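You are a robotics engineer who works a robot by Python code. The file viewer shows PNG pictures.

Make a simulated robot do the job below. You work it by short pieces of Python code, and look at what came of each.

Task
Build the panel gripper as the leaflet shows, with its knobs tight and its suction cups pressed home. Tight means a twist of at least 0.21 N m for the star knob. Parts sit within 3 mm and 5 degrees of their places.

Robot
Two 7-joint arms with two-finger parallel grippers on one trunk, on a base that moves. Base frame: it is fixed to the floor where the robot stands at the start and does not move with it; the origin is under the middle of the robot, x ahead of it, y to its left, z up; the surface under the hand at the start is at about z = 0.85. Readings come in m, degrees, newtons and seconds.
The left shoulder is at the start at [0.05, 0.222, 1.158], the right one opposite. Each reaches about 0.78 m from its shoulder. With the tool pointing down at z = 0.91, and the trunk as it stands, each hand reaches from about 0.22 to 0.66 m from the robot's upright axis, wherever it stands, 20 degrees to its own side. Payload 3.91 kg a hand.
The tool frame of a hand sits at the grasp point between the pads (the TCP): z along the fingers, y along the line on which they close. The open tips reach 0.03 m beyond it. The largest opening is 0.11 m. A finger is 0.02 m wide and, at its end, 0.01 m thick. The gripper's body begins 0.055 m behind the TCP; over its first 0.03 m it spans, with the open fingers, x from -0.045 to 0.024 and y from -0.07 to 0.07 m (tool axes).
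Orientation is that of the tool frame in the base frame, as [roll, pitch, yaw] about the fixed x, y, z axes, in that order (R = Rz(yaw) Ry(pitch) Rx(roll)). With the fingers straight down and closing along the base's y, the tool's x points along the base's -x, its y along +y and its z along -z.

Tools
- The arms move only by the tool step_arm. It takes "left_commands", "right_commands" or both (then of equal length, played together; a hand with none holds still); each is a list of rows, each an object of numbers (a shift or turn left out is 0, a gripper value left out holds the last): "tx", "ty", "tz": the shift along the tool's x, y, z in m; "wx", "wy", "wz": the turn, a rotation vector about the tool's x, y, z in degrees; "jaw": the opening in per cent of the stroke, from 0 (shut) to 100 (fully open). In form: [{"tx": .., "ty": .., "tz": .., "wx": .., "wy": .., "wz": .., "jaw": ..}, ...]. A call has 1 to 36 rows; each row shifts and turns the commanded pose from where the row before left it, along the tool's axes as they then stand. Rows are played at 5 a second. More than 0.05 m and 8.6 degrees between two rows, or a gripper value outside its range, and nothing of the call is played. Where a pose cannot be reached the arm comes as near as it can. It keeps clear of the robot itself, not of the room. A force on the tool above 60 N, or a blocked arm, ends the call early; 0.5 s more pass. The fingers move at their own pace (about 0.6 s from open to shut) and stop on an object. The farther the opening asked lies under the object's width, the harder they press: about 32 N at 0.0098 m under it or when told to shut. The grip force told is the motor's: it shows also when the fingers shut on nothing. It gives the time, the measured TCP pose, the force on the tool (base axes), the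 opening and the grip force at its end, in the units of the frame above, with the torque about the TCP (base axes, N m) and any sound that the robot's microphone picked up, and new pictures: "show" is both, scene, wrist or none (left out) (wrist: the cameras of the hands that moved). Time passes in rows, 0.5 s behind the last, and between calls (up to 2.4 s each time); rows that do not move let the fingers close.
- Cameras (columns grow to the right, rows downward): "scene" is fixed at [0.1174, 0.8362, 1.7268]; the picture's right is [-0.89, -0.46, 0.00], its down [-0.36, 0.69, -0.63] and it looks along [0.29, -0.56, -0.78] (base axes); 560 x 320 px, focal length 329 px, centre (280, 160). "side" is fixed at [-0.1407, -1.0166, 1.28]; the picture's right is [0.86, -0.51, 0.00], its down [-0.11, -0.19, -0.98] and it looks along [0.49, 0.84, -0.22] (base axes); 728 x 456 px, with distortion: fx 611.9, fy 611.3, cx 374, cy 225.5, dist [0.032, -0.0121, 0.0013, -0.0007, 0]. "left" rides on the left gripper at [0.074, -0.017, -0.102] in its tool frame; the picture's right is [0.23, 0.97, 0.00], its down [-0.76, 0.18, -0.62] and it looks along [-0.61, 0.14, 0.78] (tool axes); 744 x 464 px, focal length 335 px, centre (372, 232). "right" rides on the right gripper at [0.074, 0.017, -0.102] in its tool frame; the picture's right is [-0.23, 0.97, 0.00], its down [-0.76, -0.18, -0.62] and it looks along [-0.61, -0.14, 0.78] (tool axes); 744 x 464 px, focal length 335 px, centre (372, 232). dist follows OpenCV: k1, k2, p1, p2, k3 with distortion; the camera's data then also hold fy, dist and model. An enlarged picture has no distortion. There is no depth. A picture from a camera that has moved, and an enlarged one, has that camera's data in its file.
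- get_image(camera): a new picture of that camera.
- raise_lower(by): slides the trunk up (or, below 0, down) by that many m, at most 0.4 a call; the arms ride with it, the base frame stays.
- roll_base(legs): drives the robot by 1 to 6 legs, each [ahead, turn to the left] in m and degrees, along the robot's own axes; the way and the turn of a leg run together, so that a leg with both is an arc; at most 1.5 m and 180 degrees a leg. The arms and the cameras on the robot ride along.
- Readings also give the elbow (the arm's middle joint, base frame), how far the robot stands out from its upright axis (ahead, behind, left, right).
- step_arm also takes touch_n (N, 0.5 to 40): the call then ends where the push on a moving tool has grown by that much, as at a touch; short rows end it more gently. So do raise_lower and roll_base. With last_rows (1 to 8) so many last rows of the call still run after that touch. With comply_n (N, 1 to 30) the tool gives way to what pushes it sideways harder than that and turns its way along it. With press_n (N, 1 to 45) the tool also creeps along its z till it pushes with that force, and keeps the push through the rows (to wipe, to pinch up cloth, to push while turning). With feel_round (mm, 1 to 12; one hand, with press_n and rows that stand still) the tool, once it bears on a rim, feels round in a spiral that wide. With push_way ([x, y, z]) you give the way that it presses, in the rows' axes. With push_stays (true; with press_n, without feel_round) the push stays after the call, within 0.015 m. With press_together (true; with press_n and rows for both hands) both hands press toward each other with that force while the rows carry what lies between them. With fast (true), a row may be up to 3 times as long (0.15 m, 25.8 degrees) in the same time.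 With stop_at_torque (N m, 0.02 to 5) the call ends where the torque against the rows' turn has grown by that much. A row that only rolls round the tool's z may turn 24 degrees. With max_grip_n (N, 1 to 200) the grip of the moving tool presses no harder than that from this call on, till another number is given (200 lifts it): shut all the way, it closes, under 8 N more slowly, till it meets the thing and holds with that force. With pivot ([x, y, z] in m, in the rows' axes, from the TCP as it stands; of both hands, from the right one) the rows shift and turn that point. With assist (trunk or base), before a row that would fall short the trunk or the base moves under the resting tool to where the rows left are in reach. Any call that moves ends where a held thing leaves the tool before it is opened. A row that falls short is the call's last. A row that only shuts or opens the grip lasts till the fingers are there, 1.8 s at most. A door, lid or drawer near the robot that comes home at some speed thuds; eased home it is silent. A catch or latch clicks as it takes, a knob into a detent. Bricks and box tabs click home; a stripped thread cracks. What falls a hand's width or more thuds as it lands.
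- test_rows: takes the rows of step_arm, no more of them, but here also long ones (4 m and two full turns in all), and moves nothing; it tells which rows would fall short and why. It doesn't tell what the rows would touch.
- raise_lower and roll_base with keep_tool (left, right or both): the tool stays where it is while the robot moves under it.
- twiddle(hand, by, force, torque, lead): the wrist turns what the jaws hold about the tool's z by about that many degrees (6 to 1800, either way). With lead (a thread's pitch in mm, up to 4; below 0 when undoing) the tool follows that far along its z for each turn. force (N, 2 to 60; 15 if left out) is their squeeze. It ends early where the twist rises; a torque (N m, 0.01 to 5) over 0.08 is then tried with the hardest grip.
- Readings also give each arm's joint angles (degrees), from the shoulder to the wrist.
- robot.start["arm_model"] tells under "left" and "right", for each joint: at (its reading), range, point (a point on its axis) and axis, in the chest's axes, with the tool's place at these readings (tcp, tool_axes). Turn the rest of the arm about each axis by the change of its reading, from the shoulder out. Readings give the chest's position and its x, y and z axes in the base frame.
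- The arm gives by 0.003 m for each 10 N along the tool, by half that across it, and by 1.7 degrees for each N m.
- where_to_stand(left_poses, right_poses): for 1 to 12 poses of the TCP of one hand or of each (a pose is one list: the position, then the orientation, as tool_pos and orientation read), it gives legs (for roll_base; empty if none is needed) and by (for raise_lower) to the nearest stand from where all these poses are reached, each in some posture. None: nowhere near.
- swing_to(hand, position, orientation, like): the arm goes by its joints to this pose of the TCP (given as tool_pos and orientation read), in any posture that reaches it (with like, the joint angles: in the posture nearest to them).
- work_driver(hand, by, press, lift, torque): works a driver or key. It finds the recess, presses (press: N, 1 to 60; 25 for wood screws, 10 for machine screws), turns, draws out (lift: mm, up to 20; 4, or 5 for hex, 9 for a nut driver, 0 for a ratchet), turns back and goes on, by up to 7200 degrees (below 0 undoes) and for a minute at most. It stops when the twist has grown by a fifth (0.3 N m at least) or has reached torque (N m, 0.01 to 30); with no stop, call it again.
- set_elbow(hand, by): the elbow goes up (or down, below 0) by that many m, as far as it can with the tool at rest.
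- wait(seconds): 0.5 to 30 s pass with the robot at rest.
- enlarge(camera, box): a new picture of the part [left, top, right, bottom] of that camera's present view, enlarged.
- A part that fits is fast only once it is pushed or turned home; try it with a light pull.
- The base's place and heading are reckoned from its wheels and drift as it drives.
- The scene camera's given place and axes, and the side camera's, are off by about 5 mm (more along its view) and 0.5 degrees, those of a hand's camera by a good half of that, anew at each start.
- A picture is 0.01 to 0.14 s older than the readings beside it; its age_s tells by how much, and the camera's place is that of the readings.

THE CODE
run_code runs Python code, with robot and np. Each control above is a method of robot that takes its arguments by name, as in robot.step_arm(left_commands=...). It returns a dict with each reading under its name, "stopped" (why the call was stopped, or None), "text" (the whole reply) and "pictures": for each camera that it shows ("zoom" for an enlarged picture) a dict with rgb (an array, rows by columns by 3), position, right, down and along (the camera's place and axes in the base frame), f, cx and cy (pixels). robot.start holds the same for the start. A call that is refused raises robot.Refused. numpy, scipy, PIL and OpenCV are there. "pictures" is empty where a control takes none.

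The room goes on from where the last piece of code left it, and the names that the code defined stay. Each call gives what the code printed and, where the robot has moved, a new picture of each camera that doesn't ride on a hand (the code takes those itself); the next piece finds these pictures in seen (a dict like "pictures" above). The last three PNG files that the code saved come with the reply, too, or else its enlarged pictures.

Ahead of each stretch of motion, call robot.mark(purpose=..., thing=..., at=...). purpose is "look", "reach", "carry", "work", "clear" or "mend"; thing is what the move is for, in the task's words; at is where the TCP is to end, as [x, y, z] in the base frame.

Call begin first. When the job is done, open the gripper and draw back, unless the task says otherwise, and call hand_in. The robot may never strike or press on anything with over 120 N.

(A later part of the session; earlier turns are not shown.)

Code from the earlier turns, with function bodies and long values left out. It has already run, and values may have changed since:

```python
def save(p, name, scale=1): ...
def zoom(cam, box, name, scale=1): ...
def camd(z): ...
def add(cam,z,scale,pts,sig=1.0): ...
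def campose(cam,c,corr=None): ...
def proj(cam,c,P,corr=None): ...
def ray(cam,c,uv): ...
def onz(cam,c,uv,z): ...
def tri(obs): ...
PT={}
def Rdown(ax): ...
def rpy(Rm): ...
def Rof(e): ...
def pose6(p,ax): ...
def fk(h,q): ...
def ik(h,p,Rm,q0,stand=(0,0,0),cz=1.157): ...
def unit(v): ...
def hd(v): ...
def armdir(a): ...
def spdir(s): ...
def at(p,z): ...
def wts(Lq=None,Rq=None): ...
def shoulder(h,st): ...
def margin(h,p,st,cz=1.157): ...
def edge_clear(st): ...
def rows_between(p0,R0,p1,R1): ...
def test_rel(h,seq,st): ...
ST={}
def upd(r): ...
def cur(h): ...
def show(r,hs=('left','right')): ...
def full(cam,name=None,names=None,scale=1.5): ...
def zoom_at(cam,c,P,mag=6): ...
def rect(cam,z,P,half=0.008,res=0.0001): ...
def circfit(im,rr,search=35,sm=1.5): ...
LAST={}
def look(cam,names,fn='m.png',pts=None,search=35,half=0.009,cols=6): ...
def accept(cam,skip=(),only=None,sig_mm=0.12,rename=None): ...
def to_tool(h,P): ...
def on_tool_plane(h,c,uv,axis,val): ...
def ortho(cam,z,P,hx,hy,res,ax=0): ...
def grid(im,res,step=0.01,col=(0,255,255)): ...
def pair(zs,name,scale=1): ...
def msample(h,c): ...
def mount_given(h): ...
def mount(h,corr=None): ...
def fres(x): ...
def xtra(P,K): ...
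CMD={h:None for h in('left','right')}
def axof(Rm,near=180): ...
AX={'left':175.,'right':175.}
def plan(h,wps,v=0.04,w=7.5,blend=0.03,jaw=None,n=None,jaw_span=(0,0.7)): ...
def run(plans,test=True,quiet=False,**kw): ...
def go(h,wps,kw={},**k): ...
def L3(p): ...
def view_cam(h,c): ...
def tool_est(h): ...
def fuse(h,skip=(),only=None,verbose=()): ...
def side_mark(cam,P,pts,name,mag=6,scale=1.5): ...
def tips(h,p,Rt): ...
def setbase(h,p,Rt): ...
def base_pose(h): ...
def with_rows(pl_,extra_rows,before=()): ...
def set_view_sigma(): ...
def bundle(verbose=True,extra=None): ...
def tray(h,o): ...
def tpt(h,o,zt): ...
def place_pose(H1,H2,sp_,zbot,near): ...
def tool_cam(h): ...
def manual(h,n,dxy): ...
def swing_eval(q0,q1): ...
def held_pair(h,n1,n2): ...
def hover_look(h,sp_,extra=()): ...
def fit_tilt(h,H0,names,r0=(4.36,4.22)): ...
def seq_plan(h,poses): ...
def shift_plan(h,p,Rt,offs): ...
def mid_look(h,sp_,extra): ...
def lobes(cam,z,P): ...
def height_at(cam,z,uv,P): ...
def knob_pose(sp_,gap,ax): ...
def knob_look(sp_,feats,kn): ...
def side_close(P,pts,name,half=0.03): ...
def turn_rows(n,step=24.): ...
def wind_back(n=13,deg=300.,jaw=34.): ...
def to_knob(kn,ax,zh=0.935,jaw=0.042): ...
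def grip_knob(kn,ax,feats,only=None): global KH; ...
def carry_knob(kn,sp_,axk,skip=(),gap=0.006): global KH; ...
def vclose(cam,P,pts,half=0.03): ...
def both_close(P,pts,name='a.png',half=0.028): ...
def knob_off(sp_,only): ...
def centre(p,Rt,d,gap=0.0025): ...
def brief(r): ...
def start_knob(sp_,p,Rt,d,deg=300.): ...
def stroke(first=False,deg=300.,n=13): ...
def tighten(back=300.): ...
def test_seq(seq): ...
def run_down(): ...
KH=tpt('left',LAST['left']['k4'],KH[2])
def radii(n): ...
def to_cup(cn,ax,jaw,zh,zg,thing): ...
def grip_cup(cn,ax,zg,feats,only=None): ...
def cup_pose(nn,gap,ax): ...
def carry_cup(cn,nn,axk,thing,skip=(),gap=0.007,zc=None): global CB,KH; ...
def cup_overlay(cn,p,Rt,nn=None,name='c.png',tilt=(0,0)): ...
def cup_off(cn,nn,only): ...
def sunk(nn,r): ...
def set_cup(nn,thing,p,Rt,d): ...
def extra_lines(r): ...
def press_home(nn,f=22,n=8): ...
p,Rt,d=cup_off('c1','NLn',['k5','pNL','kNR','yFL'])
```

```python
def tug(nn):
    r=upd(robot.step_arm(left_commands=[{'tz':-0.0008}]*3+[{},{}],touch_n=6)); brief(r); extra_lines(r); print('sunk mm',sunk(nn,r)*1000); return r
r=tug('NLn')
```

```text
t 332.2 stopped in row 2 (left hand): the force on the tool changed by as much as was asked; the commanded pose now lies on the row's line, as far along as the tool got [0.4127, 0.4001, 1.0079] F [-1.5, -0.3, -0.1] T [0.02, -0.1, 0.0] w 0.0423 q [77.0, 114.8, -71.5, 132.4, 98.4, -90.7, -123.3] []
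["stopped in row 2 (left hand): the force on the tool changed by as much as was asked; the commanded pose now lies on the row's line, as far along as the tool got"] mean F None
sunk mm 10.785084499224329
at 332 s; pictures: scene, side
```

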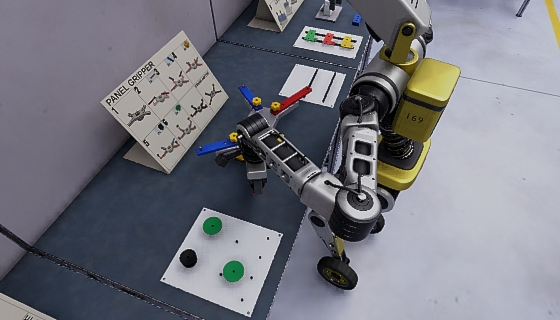

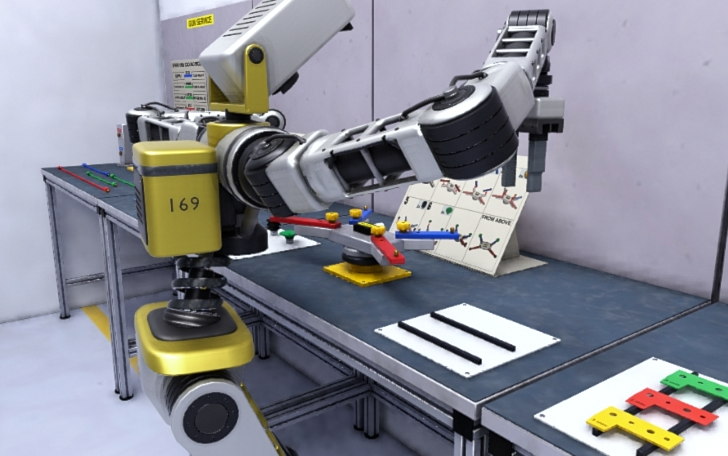

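```python
def tug(nn,dz=0.002):
    r=upd(robot.step_arm(left_commands=[{'tz':-dz/2}]*2+[{},{},{}])); brief(r); extra_lines(r); print('sunk mm',sunk(nn,r)*1000); return r
r=tug('NLn')
```

```text
t 333.4 None [0.4127, 0.4001, 1.008] F [-1.2, 1.5, -6.2] T [-0.03, -0.06, -0.02] w 0.0423 q [76.8, 114.4, -71.3, 132.2, 98.7, -91.1, -123.1] []
[] mean F [-2.27, 1.95, -6.14]
sunk mm 10.68508449922434
at 333 s; pictures: scene, side
```

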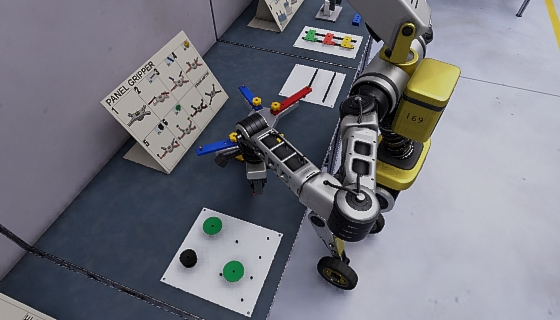

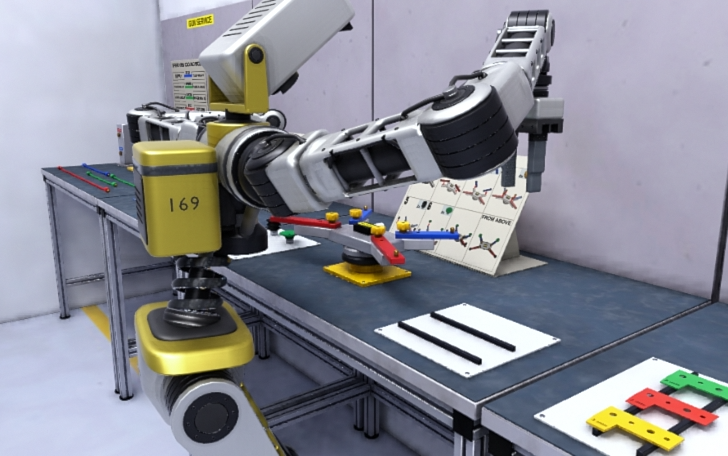

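```python
def to_cup(cn,ax,jaw,zh,zg,thing,open_to):
    CMD['left']=None; p,Rt=base_pose('left'); a0=axof(Rt,AX['left']); gk=at(PT[cn],zh); zc=max(1.065,p[2]+0.062)
    robot.mark(purpose='reach',thing=thing,at=L3(at(gk,zg)))
    ST['left_grip_width']=open_to
    pl_=plan('left',[(at(p,zc),a0),(at(gk,zc-0.005),ax-0.1*(ax-a0)),(gk,ax)],blend=0.03,jaw=jaw,jaw_span=(0.3,0.7),w=8)
    return run({'left':with_rows(pl_,[],before=[{'jaw':open_to/0.11*100}])})
AX['left']=33.
r=to_cup('c2',90,0.058,0.955,0.899,'black suction cup',0.058)
if r:
    pl=full('left','a.png',list(PT)); o=look('left',['c2','g1','g2','kFR','kFL'],'b.png')
    z=side_mark('scene',PT['NLn'],[],'c.png')
```

```text
t 337.3 stopped: None
  left [0.4952, 0.6391, 0.9576] [-179.7, -0.4, 89.8] F [0.9, 0.2, 0.7] T [0.0, -0.02, 0.01] w 0.0581 0.2 q [62.0, 95.5, -68.2, 67.4, 94.3, -85.5, -113.1]
  > left joints allow a turn about the tool's z of: [60.0, -280.0]
c2 d [-0.67  0.3 ] r 2.98 s 3.65
g1 d [-0.48  0.48] r 2.92 s 5.94
g2 d [-0.65  0.48] r 2.85 s 4.51
kFR d [3.18 0.1 ] r 3.4 s 0.64
kFL d [-0.57  0.08] r 3.85 s 5.29
at 337 s; pictures: scene, side, a.png, b.png, c.png
```

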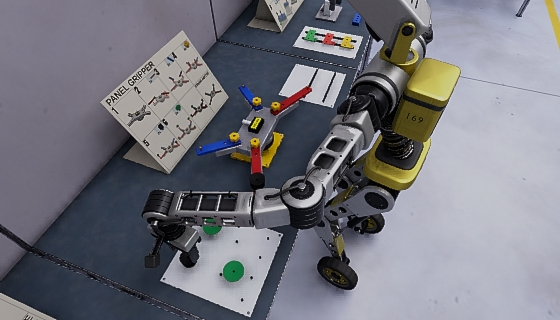

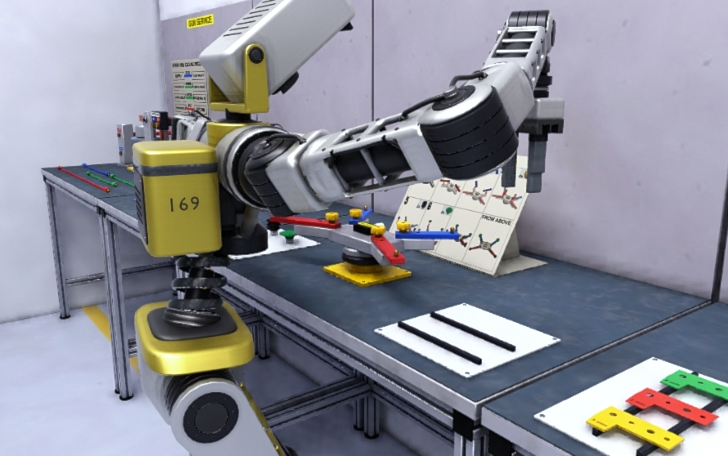

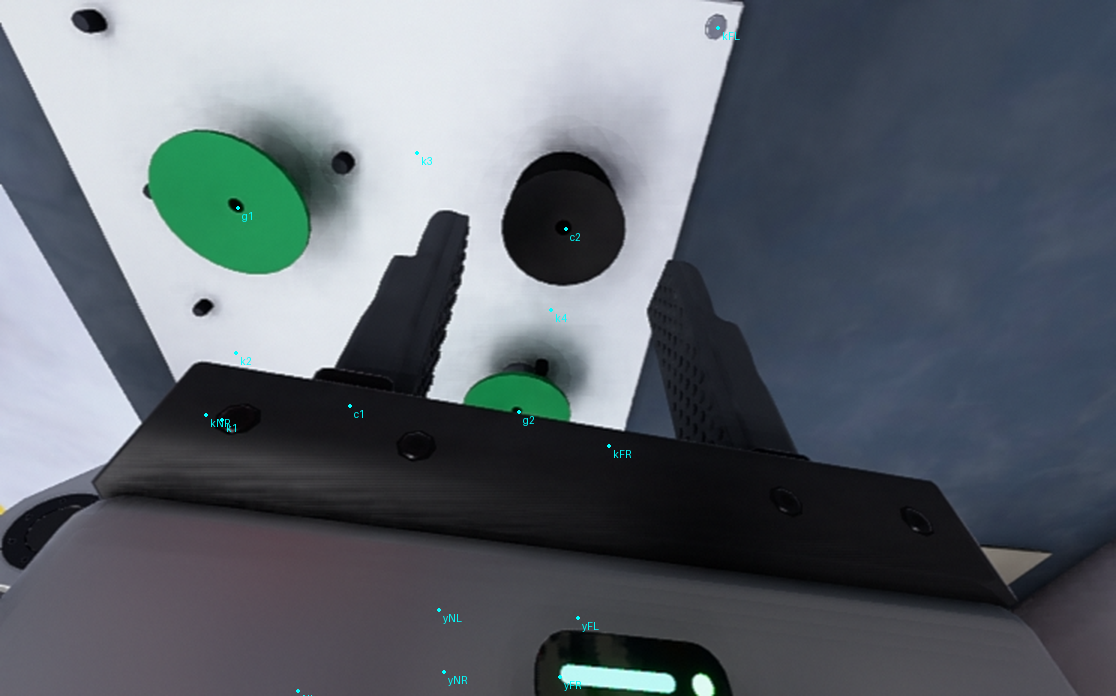

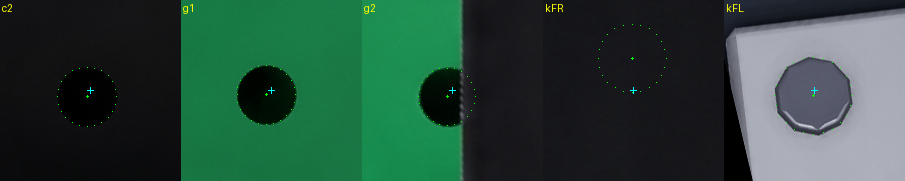

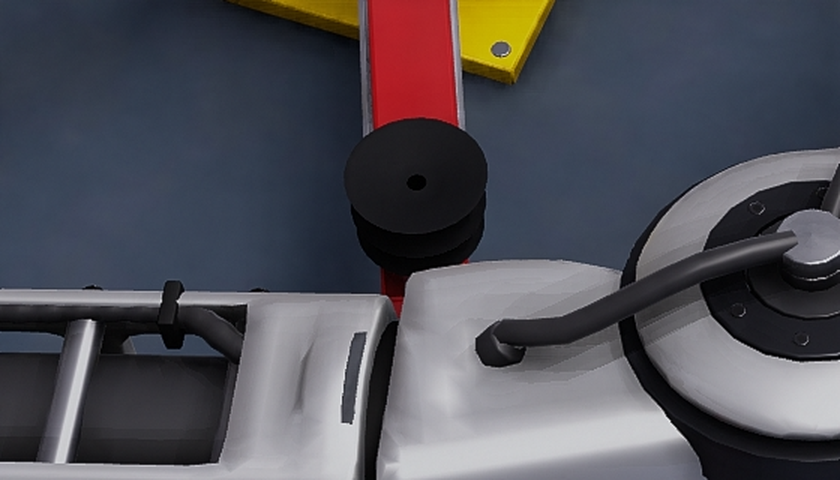

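```python
grip_cup('c2',90,0.899,['g1','kFL'],only=['c2','g1','kFL'])
```

```text
rms/sig 0.31 left [-1.8 -0.4 -2. ] [-0.42  0.09 -0.25] | right [-0.7 -0.4 -2.5] [-0.11 -0.08 -0.03]
 view ('left', 337.3) [ 0.57 -0.15  0.25] [-0.    0.01  0.05]
c2 [0.4953 0.6376 0.8958]
tool est [0.4946 0.6401 0.9577] [-179.66   -0.33   89.78] read [0.4952 0.6391 0.9576] cmd [0.4953 0.6376 0.955 ]
t 339.4 stopped: None
  left [0.4957, 0.6345, 0.9003] [179.9, -0.2, 90.3] F [0.9, 1.3, -0.9] T [0.04, 0.04, 0.0] w 0.0422 31.5 q [56.9, 94.0, -74.4, 67.2, 98.9, -74.7, -112.4]
  > left joints allow a turn about the tool's z of: [60.0, -280.0]
c2 d [ 0.38 -0.85] r 2.95 s 5.73
g1 d [-0.05 -0.08] r 2.95 s 6.62
kFL d [-0.13 -0.03] r 3.88 s 4.74
at 339 s; pictures: scene, side, b.png, a.png
```

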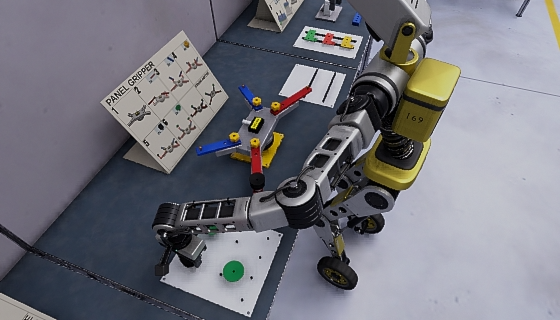

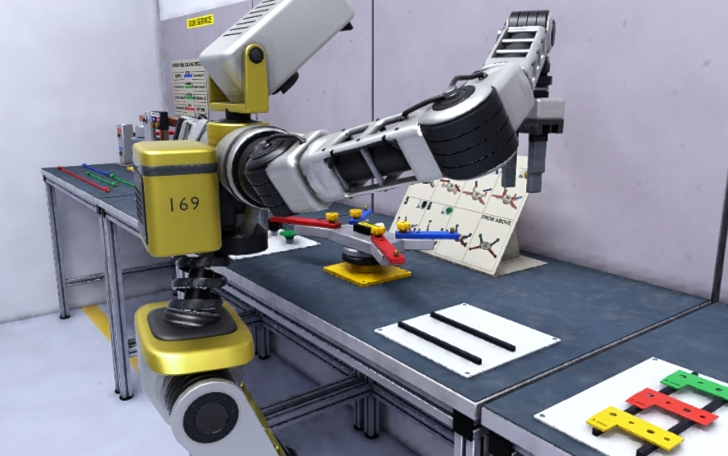

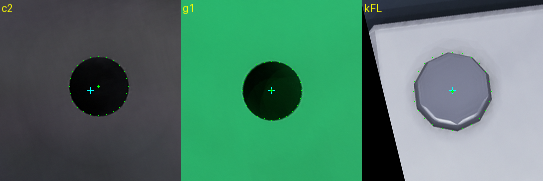

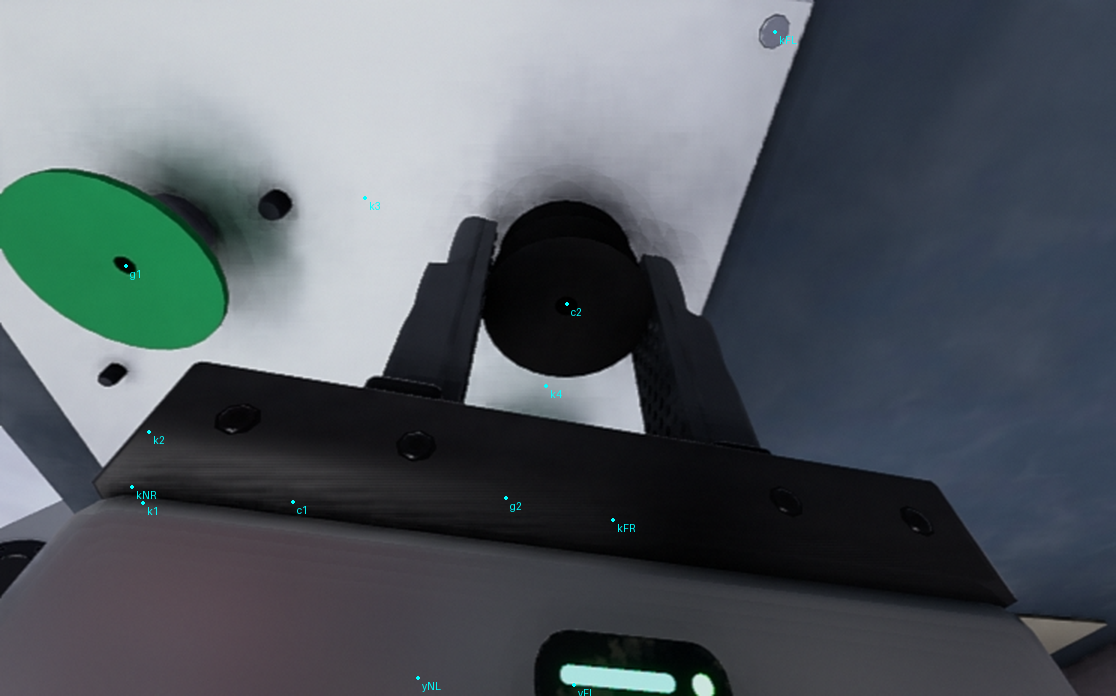

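```python
r=carry_cup('c2','NRn',162,'black suction cup',zc=1.068)
if r: print(r['left_elbow']); pl=full('left','a.png',list(PT)); knob_look('NR',['k7','pNR','yNR','aFL','aNL','k8','FRn'],'c2')
```

```text
rms/sig 0.31 left [-1.8 -0.4 -2. ] [-0.42  0.09 -0.25] | right [-0.7 -0.4 -2.5] [-0.11 -0.08 -0.03]
 view ('left', 339.4) [0.07 0.04 0.04] [ 0.   -0.01 -0.02]
NRn [ 0.4706 -0.0652  0.9736]
c2 [0.4953 0.6376 0.8958]
tool est [0.4955 0.6349 0.901 ] [179.86  -0.16  90.32] read [0.4957 0.6345 0.9003] cmd [0.4953 0.6376 0.899 ]
cup in tool [1.8218 0.2952 5.2375] 0.041767694807812616
25
t 344.9 stopped: None
  left [0.4704, -0.0657, 1.0256] [180.0, -0.1, 161.9] F [0.3, -0.7, -1.0] T [-0.02, -0.01, -0.01] w 0.0422 32.3 q [97.2, 10.2, -85.7, 107.6, 98.4, -93.2, 84.7]
  > left joints allow a turn about the tool's z of: [250.0, -90.0]
[0.5155, 0.2182, 1.1977]
k7 d [ 0.03 -0.33] r 4.35 s 5.56
pNR d [ 0.1  -0.55] r 2.85 s 4.81
yNR d [ 0.05 -0.48] r 3.58 s 5.15
aFL d [ 0.75 -1.88] r 3.35 s 0.63
k8 d [ 0.  -0.2] r 4.32 s 5.1
FRn d [-1.9  -3.28] r 3.6 s 0.78
c2 d [ 0.2  -0.05] r 2.95 s 5.69
knob in tool [1.6161 0.3095 5.2375]
at 345 s; pictures: scene, side, a.png, b.png
```

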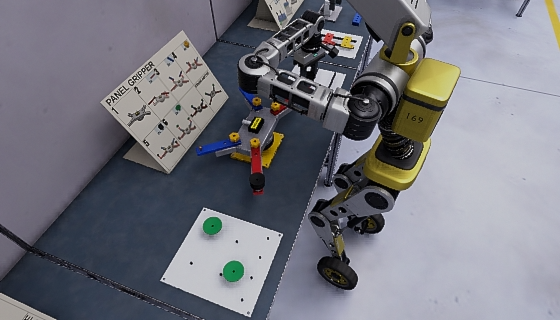

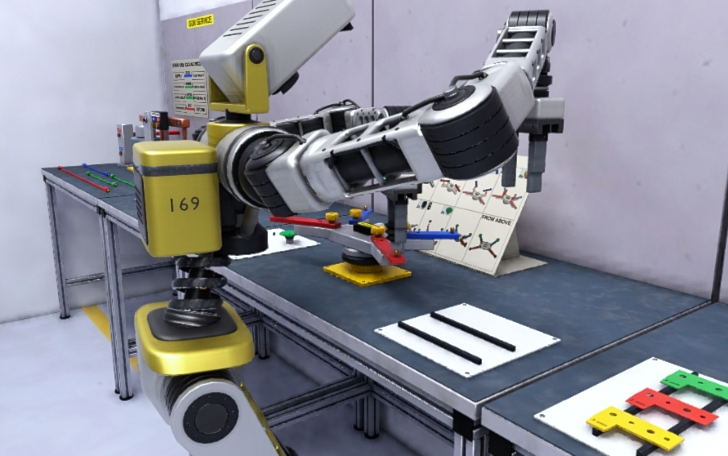

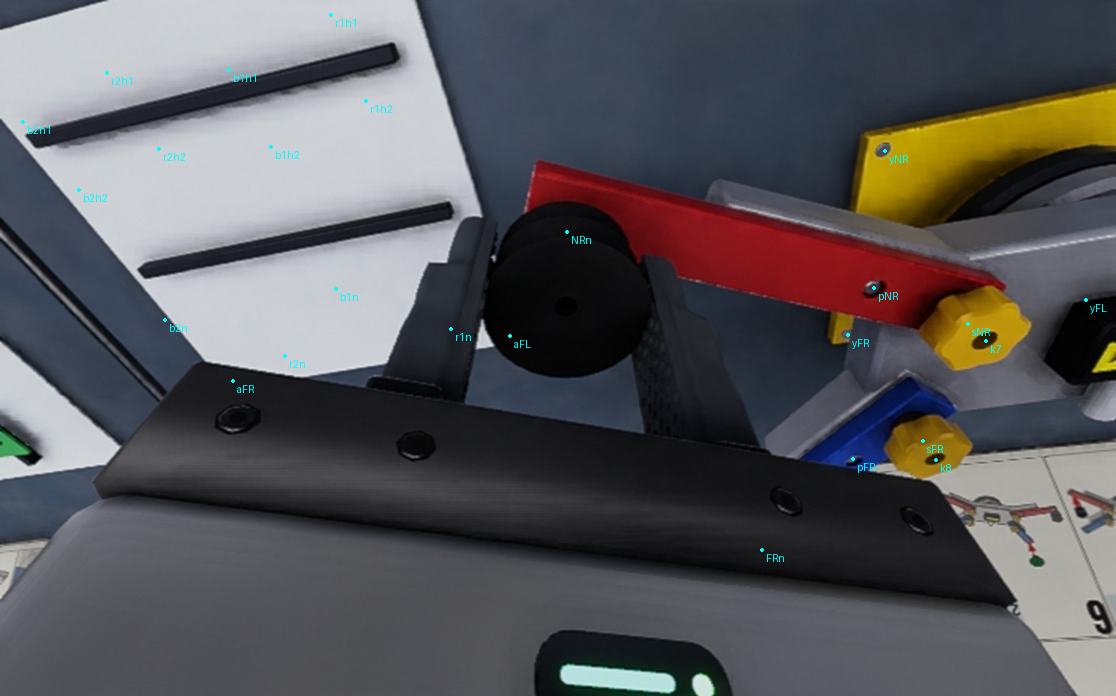

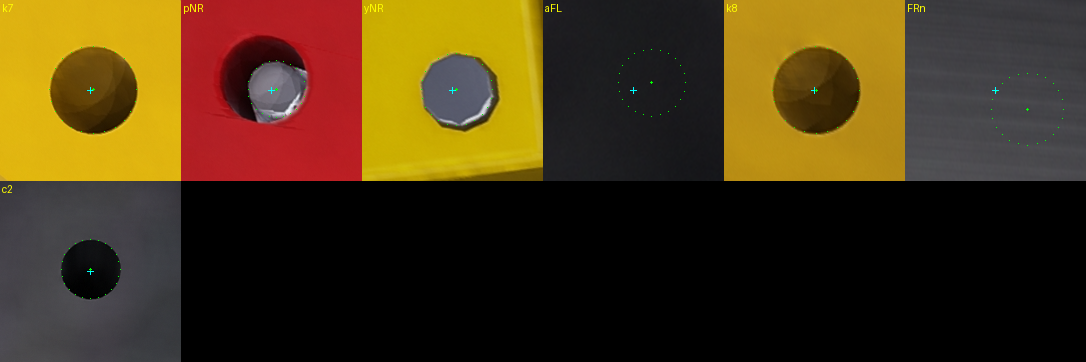

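```python
KH=tpt('left',LAST['left']['c2'],KH[2])
p,Rt,d=cup_off('c2','NRn',['k7','k8','yNR'])
```

```text
rms/sig 0.3 left [-1.8 -0.4 -2. ] [-0.42  0.1  -0.25] | right [-0.8 -0.4 -2.5] [-0.11 -0.08 -0.03]
 view ('left', 344.9) [-0.06  0.25 -0.01] [ 0.03  0.01 -0.01]
NRn [ 0.4706 -0.0652  0.9736]
tool est [ 0.4709 -0.066   1.0254] [-179.94   -0.05  161.97] read [ 0.4704 -0.0657  1.0256] cmd [ 0.4722 -0.066   1.0276]
nipple - cup bottom [ 1.1658  0.0062 -4.797 ] in tool [-1.1105  0.3713  4.7957]
at 345 s; pictures: a.png, c.png
```

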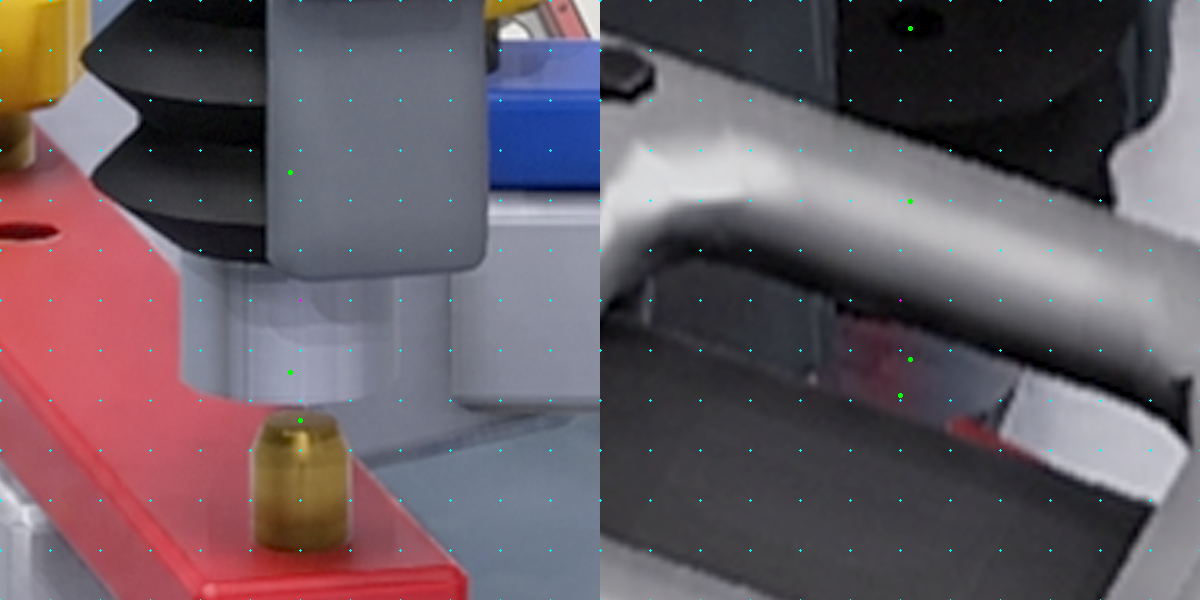

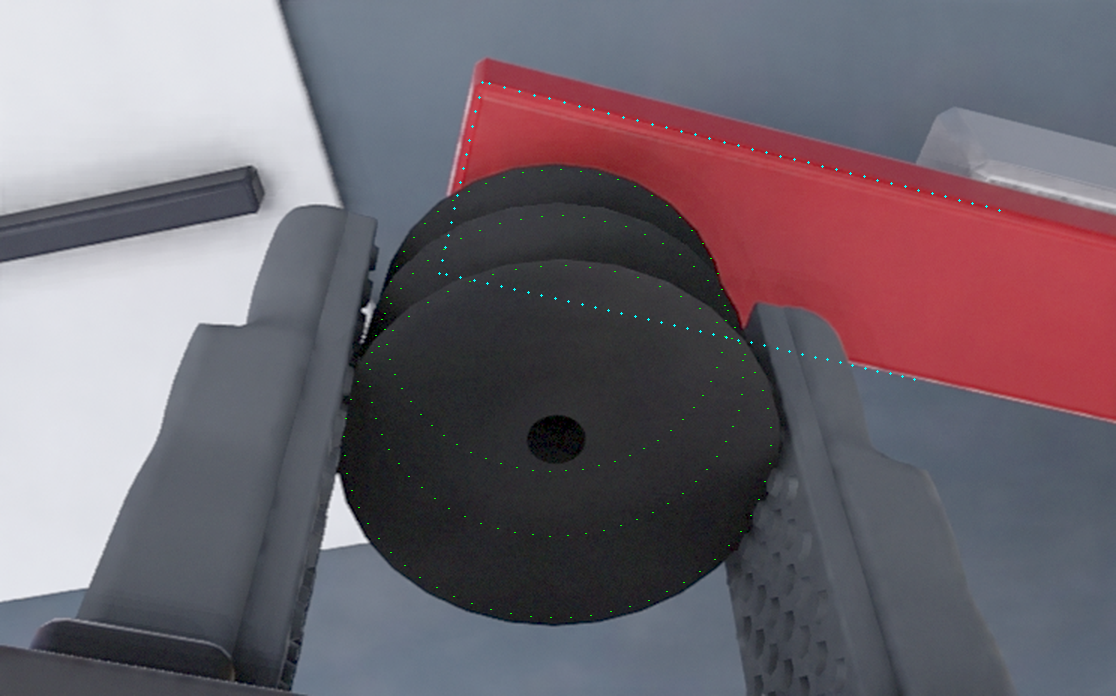

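```python
r=set_cup('NRn','black suction cup',p,Rt,d*1.1)
if sunk('NRn',r)>0.0035 and r['left_wrist_force'][2]<3.5:
    r=press_home('NRn',n=8)
both_close(PT['NRn']+[0,0,0.012],[],'a.png',0.03)
```

```text
t 346.5 None [0.4737, -0.0659, 1.0149] F [0.1, 0.6, -0.3] T [0.02, 0.01, -0.02] w 0.0422 q [96.0, 10.3, -86.8, 107.7, 96.9, -92.3, 84.5] []
sunk mm 5.659038359351332
  t 348.3 None [0.472, -0.0679, 1.0078] F [1.9, 2.6, 21.2] T [0.27, 0.01, -0.06] w 0.0422 q [95.4, 10.2, -87.3, 107.8, 96.0, -92.0, 84.6] ['heard: snap']
['heard: snap'] mean F [1.27, 1.82, 16.7]
sunk mm 12.759038359351216
at 348 s; pictures: scene, side, a.png
```

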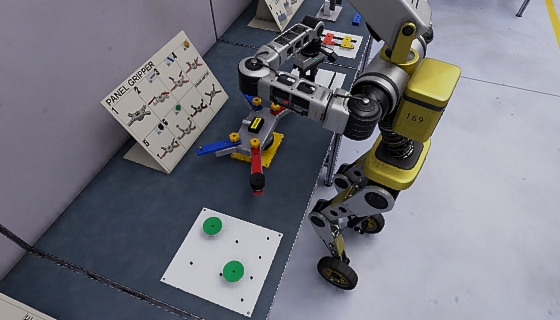

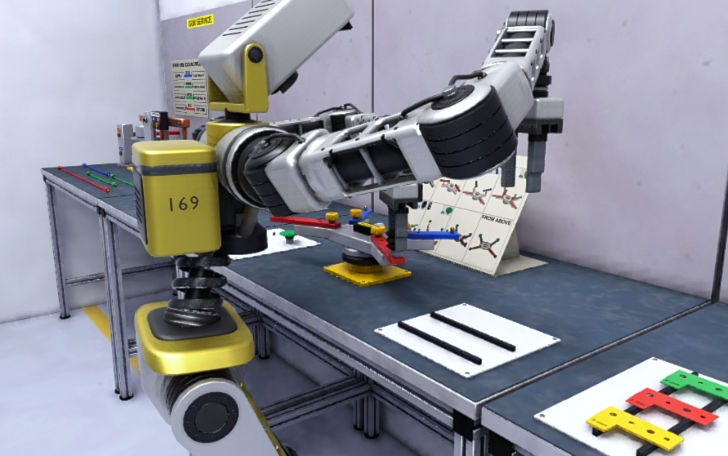

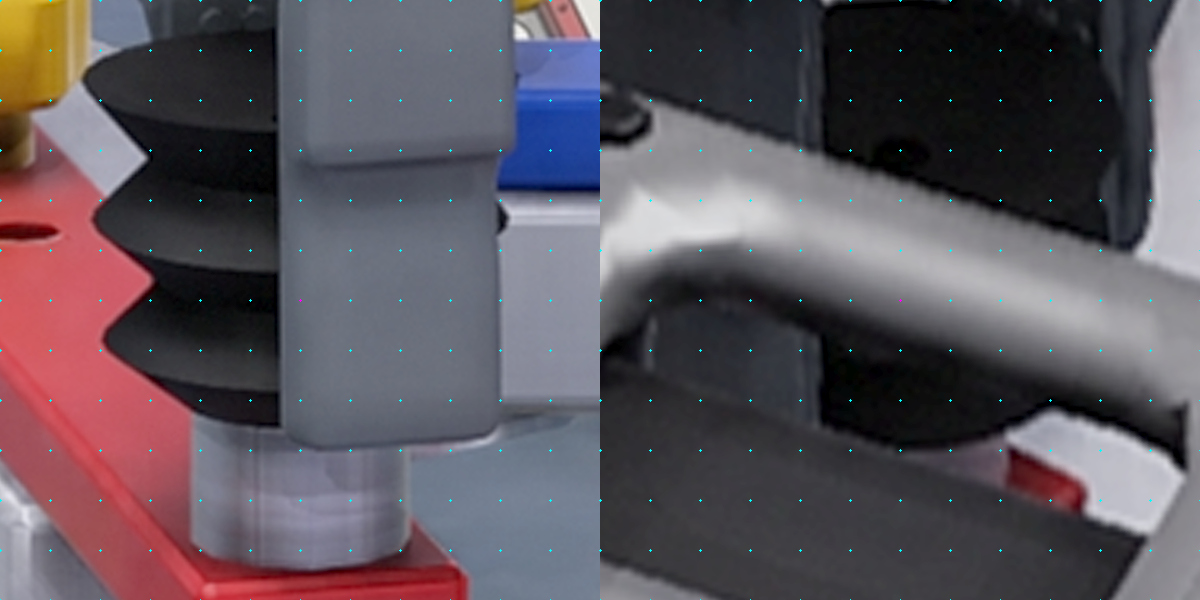

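```python
r=tug('NRn',0.0022)
if r['left_mean force'][2]<-3:
    AX['left']=162.
    r=to_cup('g2',150,0.074,0.945,0.902,'green suction cup',0.058)
    if r: pl=full('left','a.png',list(PT)); o=look('left',['g2','g1','kFR','kFL','kNR'],'b.png')
```

```text
t 349.4 None [0.472, -0.068, 1.0078] F [0.7, 4.2, 16.6] T [0.24, -0.03, -0.03] w 0.0422 q [95.4, 10.1, -87.3, 107.7, 96.0, -92.1, 84.6] []
[] mean F [0.86, 4.15, 16.8]
sunk mm 12.759038359351216
at 349 s; pictures: scene, side
```

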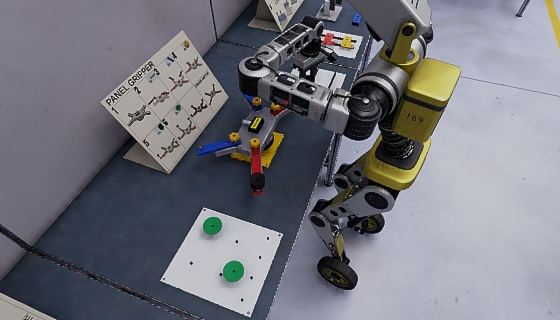

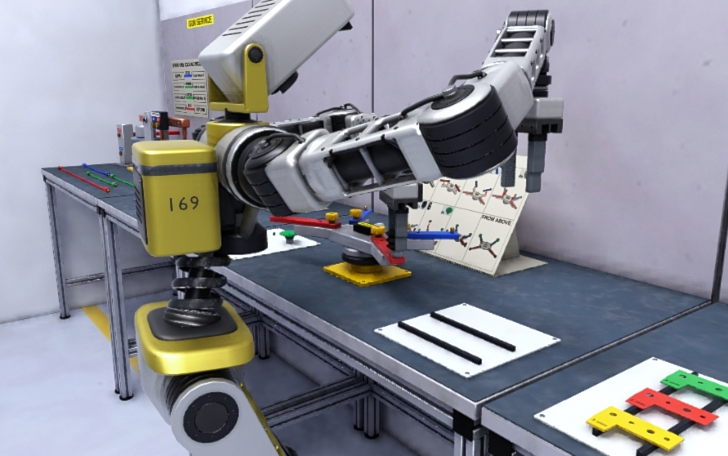

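```python
def tug(nn,f=6.):
    dz=(ST['left_wrist_force'][2]+f)*0.0003
    r=upd(robot.step_arm(left_commands=[{'tz':-dz/3}]*3+[{},{},{}])); brief(r); extra_lines(r); print('sunk mm',sunk(nn,r)*1000); return r
r=tug('NRn')
if r['left_mean force'][2]<-3:
    AX['left']=162.
    r=to_cup('g2',150,0.074,0.945,0.902,'green suction cup',0.058)
    if r: pl=full('left','a.png',list(PT)); o=look('left',['g2','g1','kFR','kFL','kNR'],'b.png')
```

```text
t 350.7 None [0.4721, -0.068, 1.0078] F [0.8, 3.2, -1.7] T [0.1, -0.12, -0.03] w 0.0419 q [95.4, 10.1, -87.2, 107.8, 96.1, -92.2, 84.7] []
[] mean F [0.48, 2.51, -2.4]
sunk mm 12.759038359351216
at 351 s; pictures: scene, side
```

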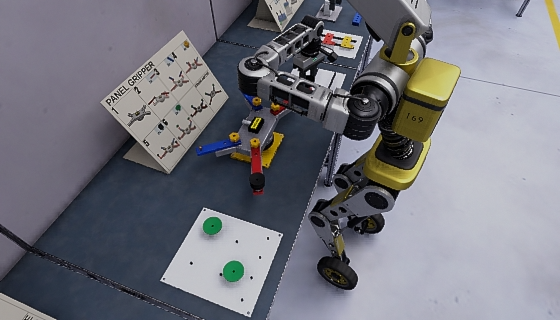

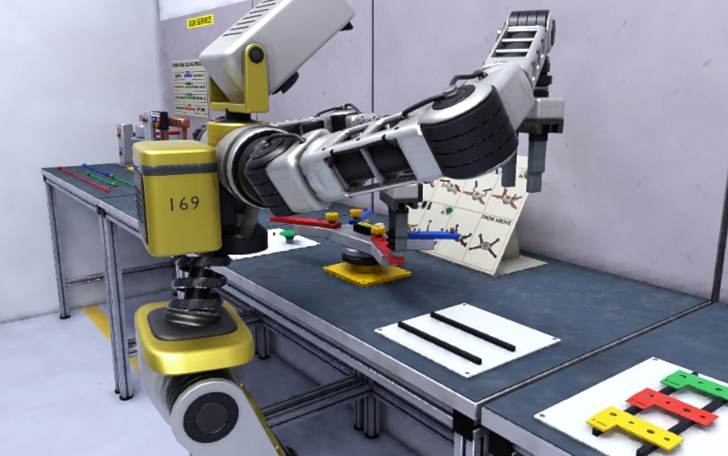

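```python
r=upd(robot.step_arm(left_commands=[{'tz':-0.0014},{},{}])); brief(r); extra_lines(r)
if r['left_mean force'][2]<-3.5:
    AX['left']=162.
    r=to_cup('g2',150,0.074,0.945,0.902,'green suction cup',0.058)
    if r: pl=full('left','a.png',list(PT)); o=look('left',['g2','g1','kFR','kFL','kNR'],'b.png')
```

```text
t 351.4 None [0.4721, -0.0679, 1.0078] F [-0.4, 0.0, -6.8] T [0.18, -0.13, -0.02] w 0.0419 q [95.4, 10.3, -87.2, 107.9, 96.1, -92.1, 84.7] []
[] mean F [-0.2, -0.49, -5.62]
t 356.9 stopped: None
  left [0.498, 0.5258, 0.948] [-179.7, -0.1, 149.8] F [0.1, 0.7, 0.1] T [0.03, 0.03, 0.04] w 0.0731 0.1 q [82.0, 100.2, -87.0, 95.6, 91.2, -85.2, -29.8]
  > left joints allow a turn about the tool's z of: [140.0, -200.0]
g2 d [-0.33 -0.57] r 2.92 s 5.27
kFR d [-0.65 -0.33] r 3.85 s 5.29
kFL d [-0.75 -1.77] r 3.9 s 5.46
at 357 s; pictures: scene, side, a.png, b.png
```

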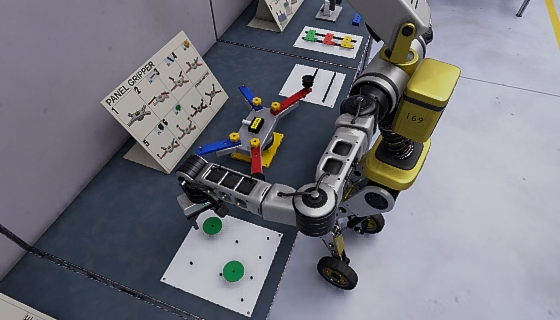

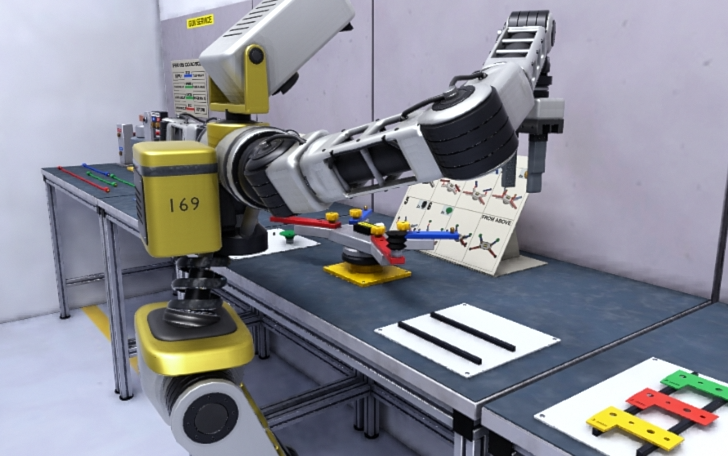

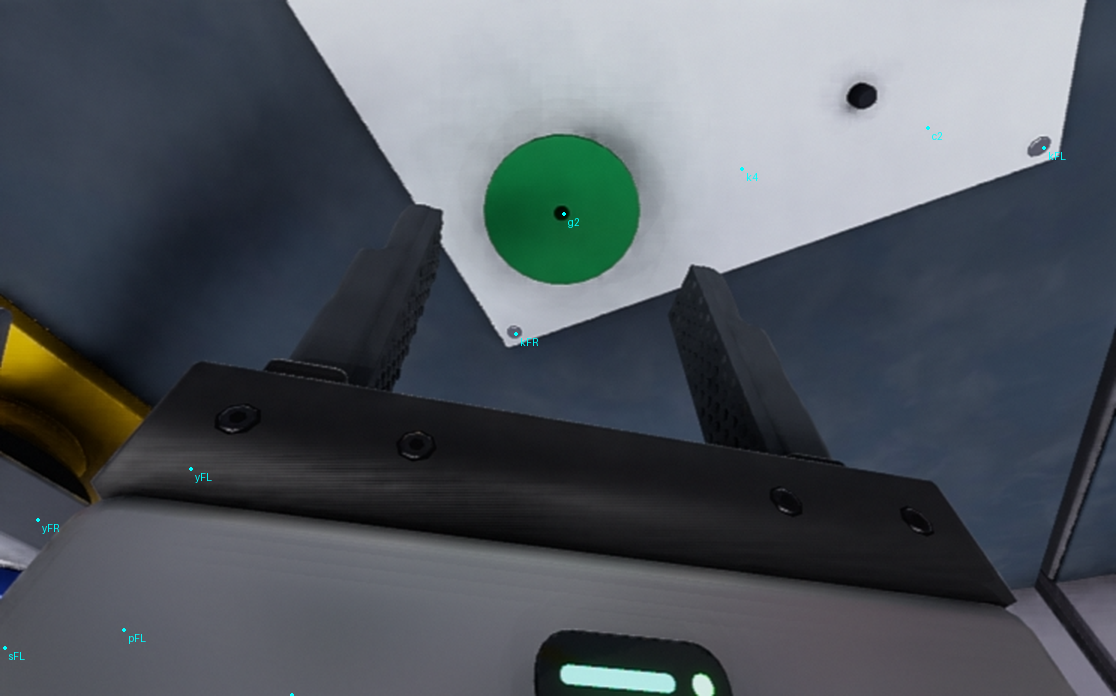

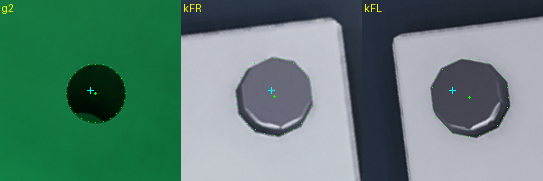

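```python
grip_cup('g2',150,0.900,['kFR','kFL'])
z=side_mark('side',PT['g2'],[],'c.png')
```

```text
rms/sig 0.3 left [-1.8 -0.4 -2. ] [-0.41  0.1  -0.24] | right [-0.8 -0.4 -2.5] [-0.11 -0.08 -0.03]
 view ('left', 356.9) [-0.11  0.6   1.05] [ 0.05 -0.02 -0.03]
g2 [0.4973 0.5258 0.8799]
tool est [0.4976 0.5264 0.9477] [-179.64   -0.15  149.91] read [0.498  0.5258 0.948 ] cmd [0.4973 0.5258 0.945 ]
t 359.2 stopped: None
  left [0.4975, 0.5272, 0.8981] [-180.0, 0.3, 150.0] F [0.4, 0.0, 1.1] T [-0.03, 0.02, -0.01] w 0.0545 31.8 q [77.4, 99.0, -92.5, 94.8, 90.8, -74.8, -29.6]
  > left joints allow a turn about the tool's z of: [140.0, -200.0]
g2 d [0.25 0.15] r 2.98 s 4.86
kFR d [ 0.33 -0.07] r 3.88 s 5.11
at 359 s; pictures: scene, side, b.png, a.png, c.png
```

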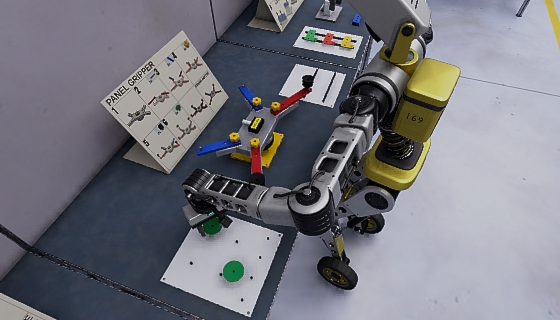

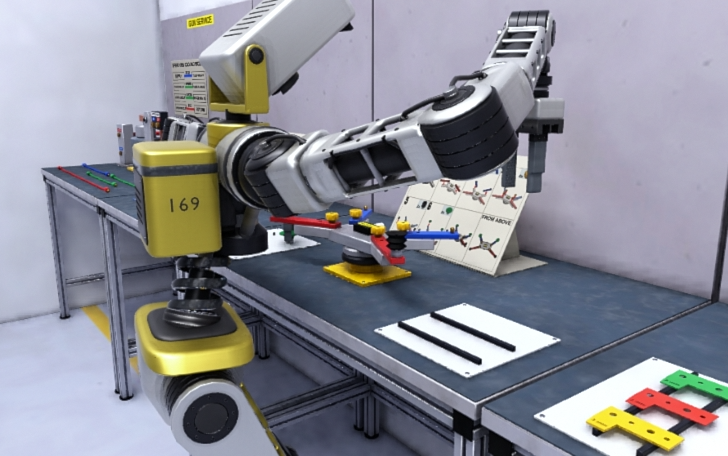

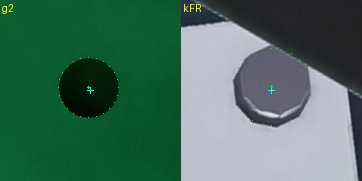

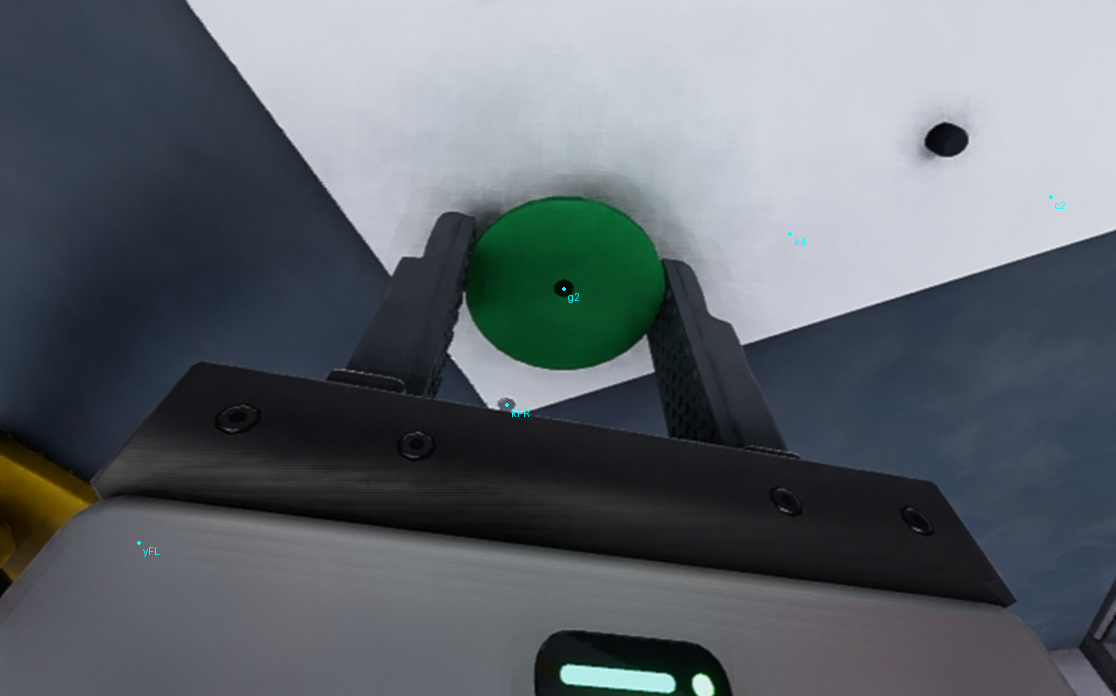

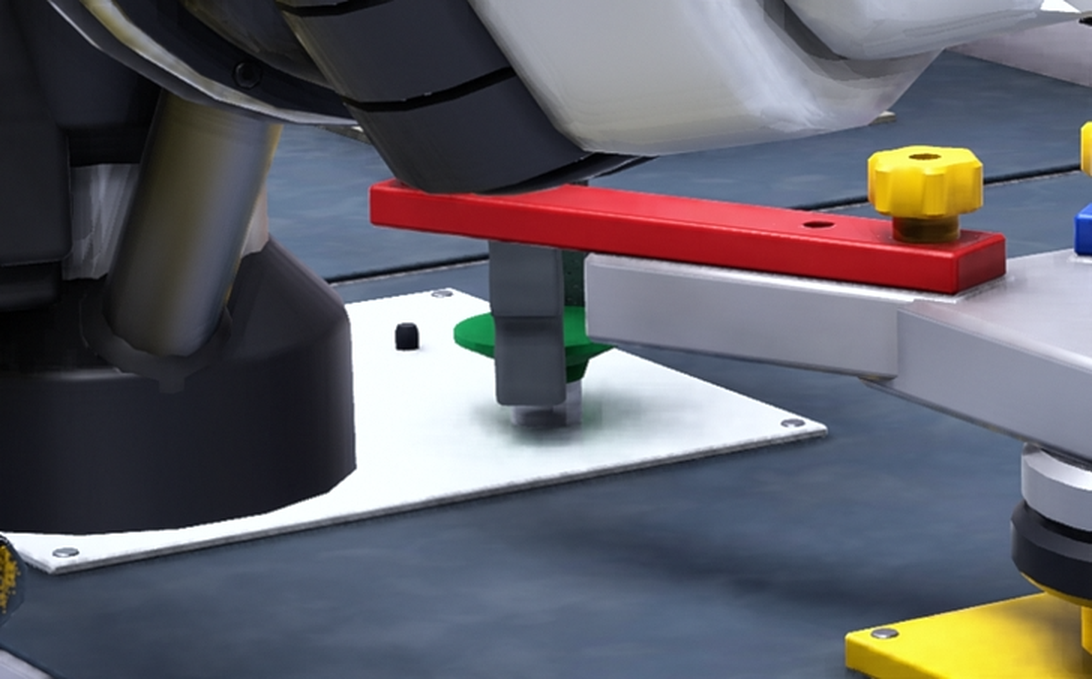

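```python
r=carry_cup('g2','FLn',137,'green suction cup')
if r: print(r['left_elbow']); pl=full('left','a.png',list(PT)); knob_look('FL',['k6','pFL','yFL','kFR','k5'],'g2')
```

```text
rms/sig 0.3 left [-1.8 -0.4 -2. ] [-0.41  0.1  -0.24] | right [-0.8 -0.4 -2.5] [-0.11 -0.08 -0.02]
 view ('left', 359.2) [-0.16  0.   -0.15] [ 0.  0. -0.]
FLn [0.6436 0.3545 0.9735]
g2 [0.4973 0.5258 0.8799]
tool est [0.4966 0.526  0.8975] [179.99   0.24 149.96] read [0.4975 0.5272 0.8981] cmd [0.4973 0.5258 0.9   ]
cup in tool [-0.5835  0.2874 17.6474] 0.025881575416834557
12
t 362.0 stopped: None
  left [0.6449, 0.3543, 1.0244] [179.9, -0.3, 136.9] F [0.2, 0.3, 0.4] T [-0.04, 0.01, 0.0] w 0.0545 31.5 q [89.5, 65.7, -78.4, 87.0, 89.0, -101.3, -17.0]
  > left joints allow a turn about the tool's z of: [150.0, -190.0]
[0.3792, 0.4618, 1.1601]
k6 d [ 0.52 -0.17] r 4.38 s 5.79
pFL d [ 0.67 -0.22] r 2.62 s 5.11
yFL d [-1.43  2.07] r 3.38 s 0.93
g2 d [0. 0.] r 2.95 s 5.14
knob in tool [-0.5835  0.2874 17.6474]
at 362 s; pictures: scene, side, a.png, b.png
```

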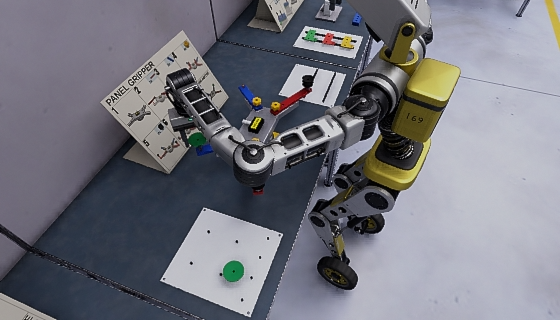

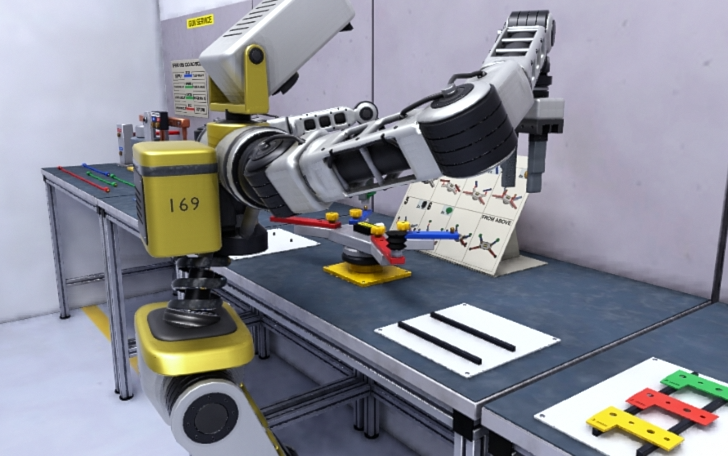

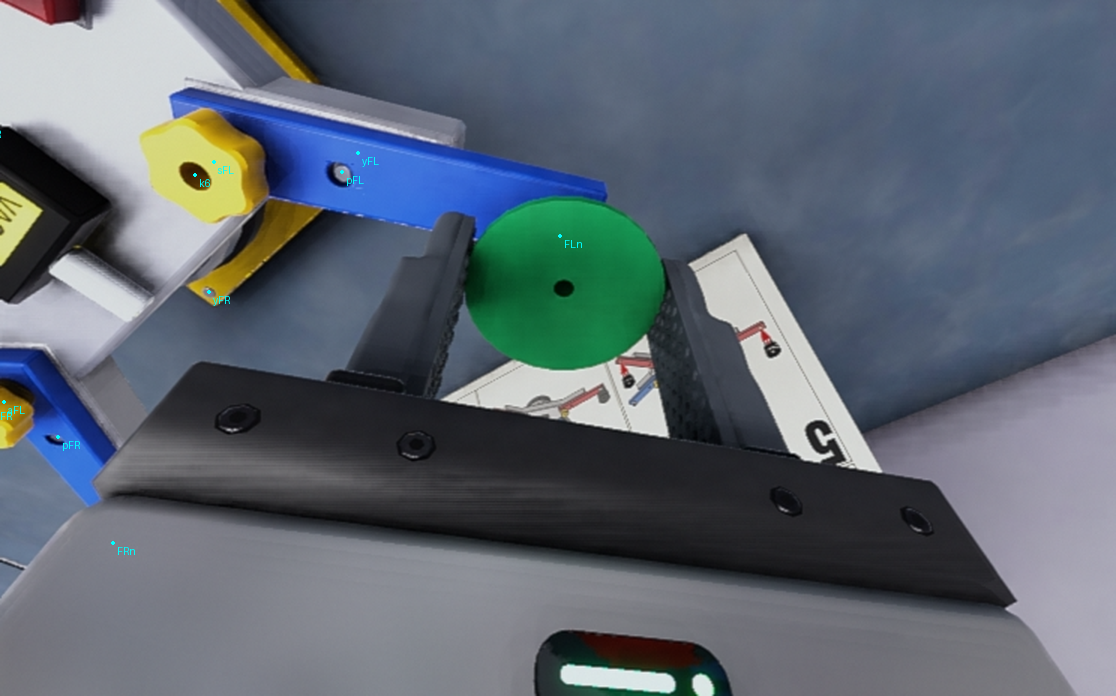

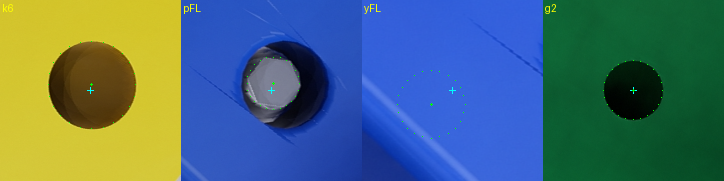

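```python
knob_look('FL',['k6','pFL','yFR'],'g2')
p,Rt,d=cup_off('g2','FLn',['k6','pFL','yFR'])
```

```text
k6 d [ 0.52 -0.17] r 4.38 s 5.77
pFL d [ 0.67 -0.22] r 2.62 s 5.23
yFR d [ 0.77 -0.7 ] r 3.6 s 4.81
g2 d [0. 0.] r 2.95 s 5.16
knob in tool [-0.5835  0.2874 17.6474]
rms/sig 0.3 left [-1.8 -0.4 -2. ] [-0.41  0.1  -0.24] | right [-0.8 -0.4 -2.5] [-0.11 -0.08 -0.02]
 view ('left', 362.0) [-0.55  0.02 -0.19] [ 0.04  0.02 -0.01]
FLn [0.6436 0.3545 0.9735]
tool est [0.6432 0.3557 1.0246] [179.88  -0.34 136.88] read [0.6449 0.3543 1.0244] cmd [0.643  0.3547 1.0241]
nipple - cup bottom [-0.0451 -1.2259 -7.5403] in tool [-0.8496 -0.941   7.5335]
at 362 s; pictures: b.png, a.png, c.png
```

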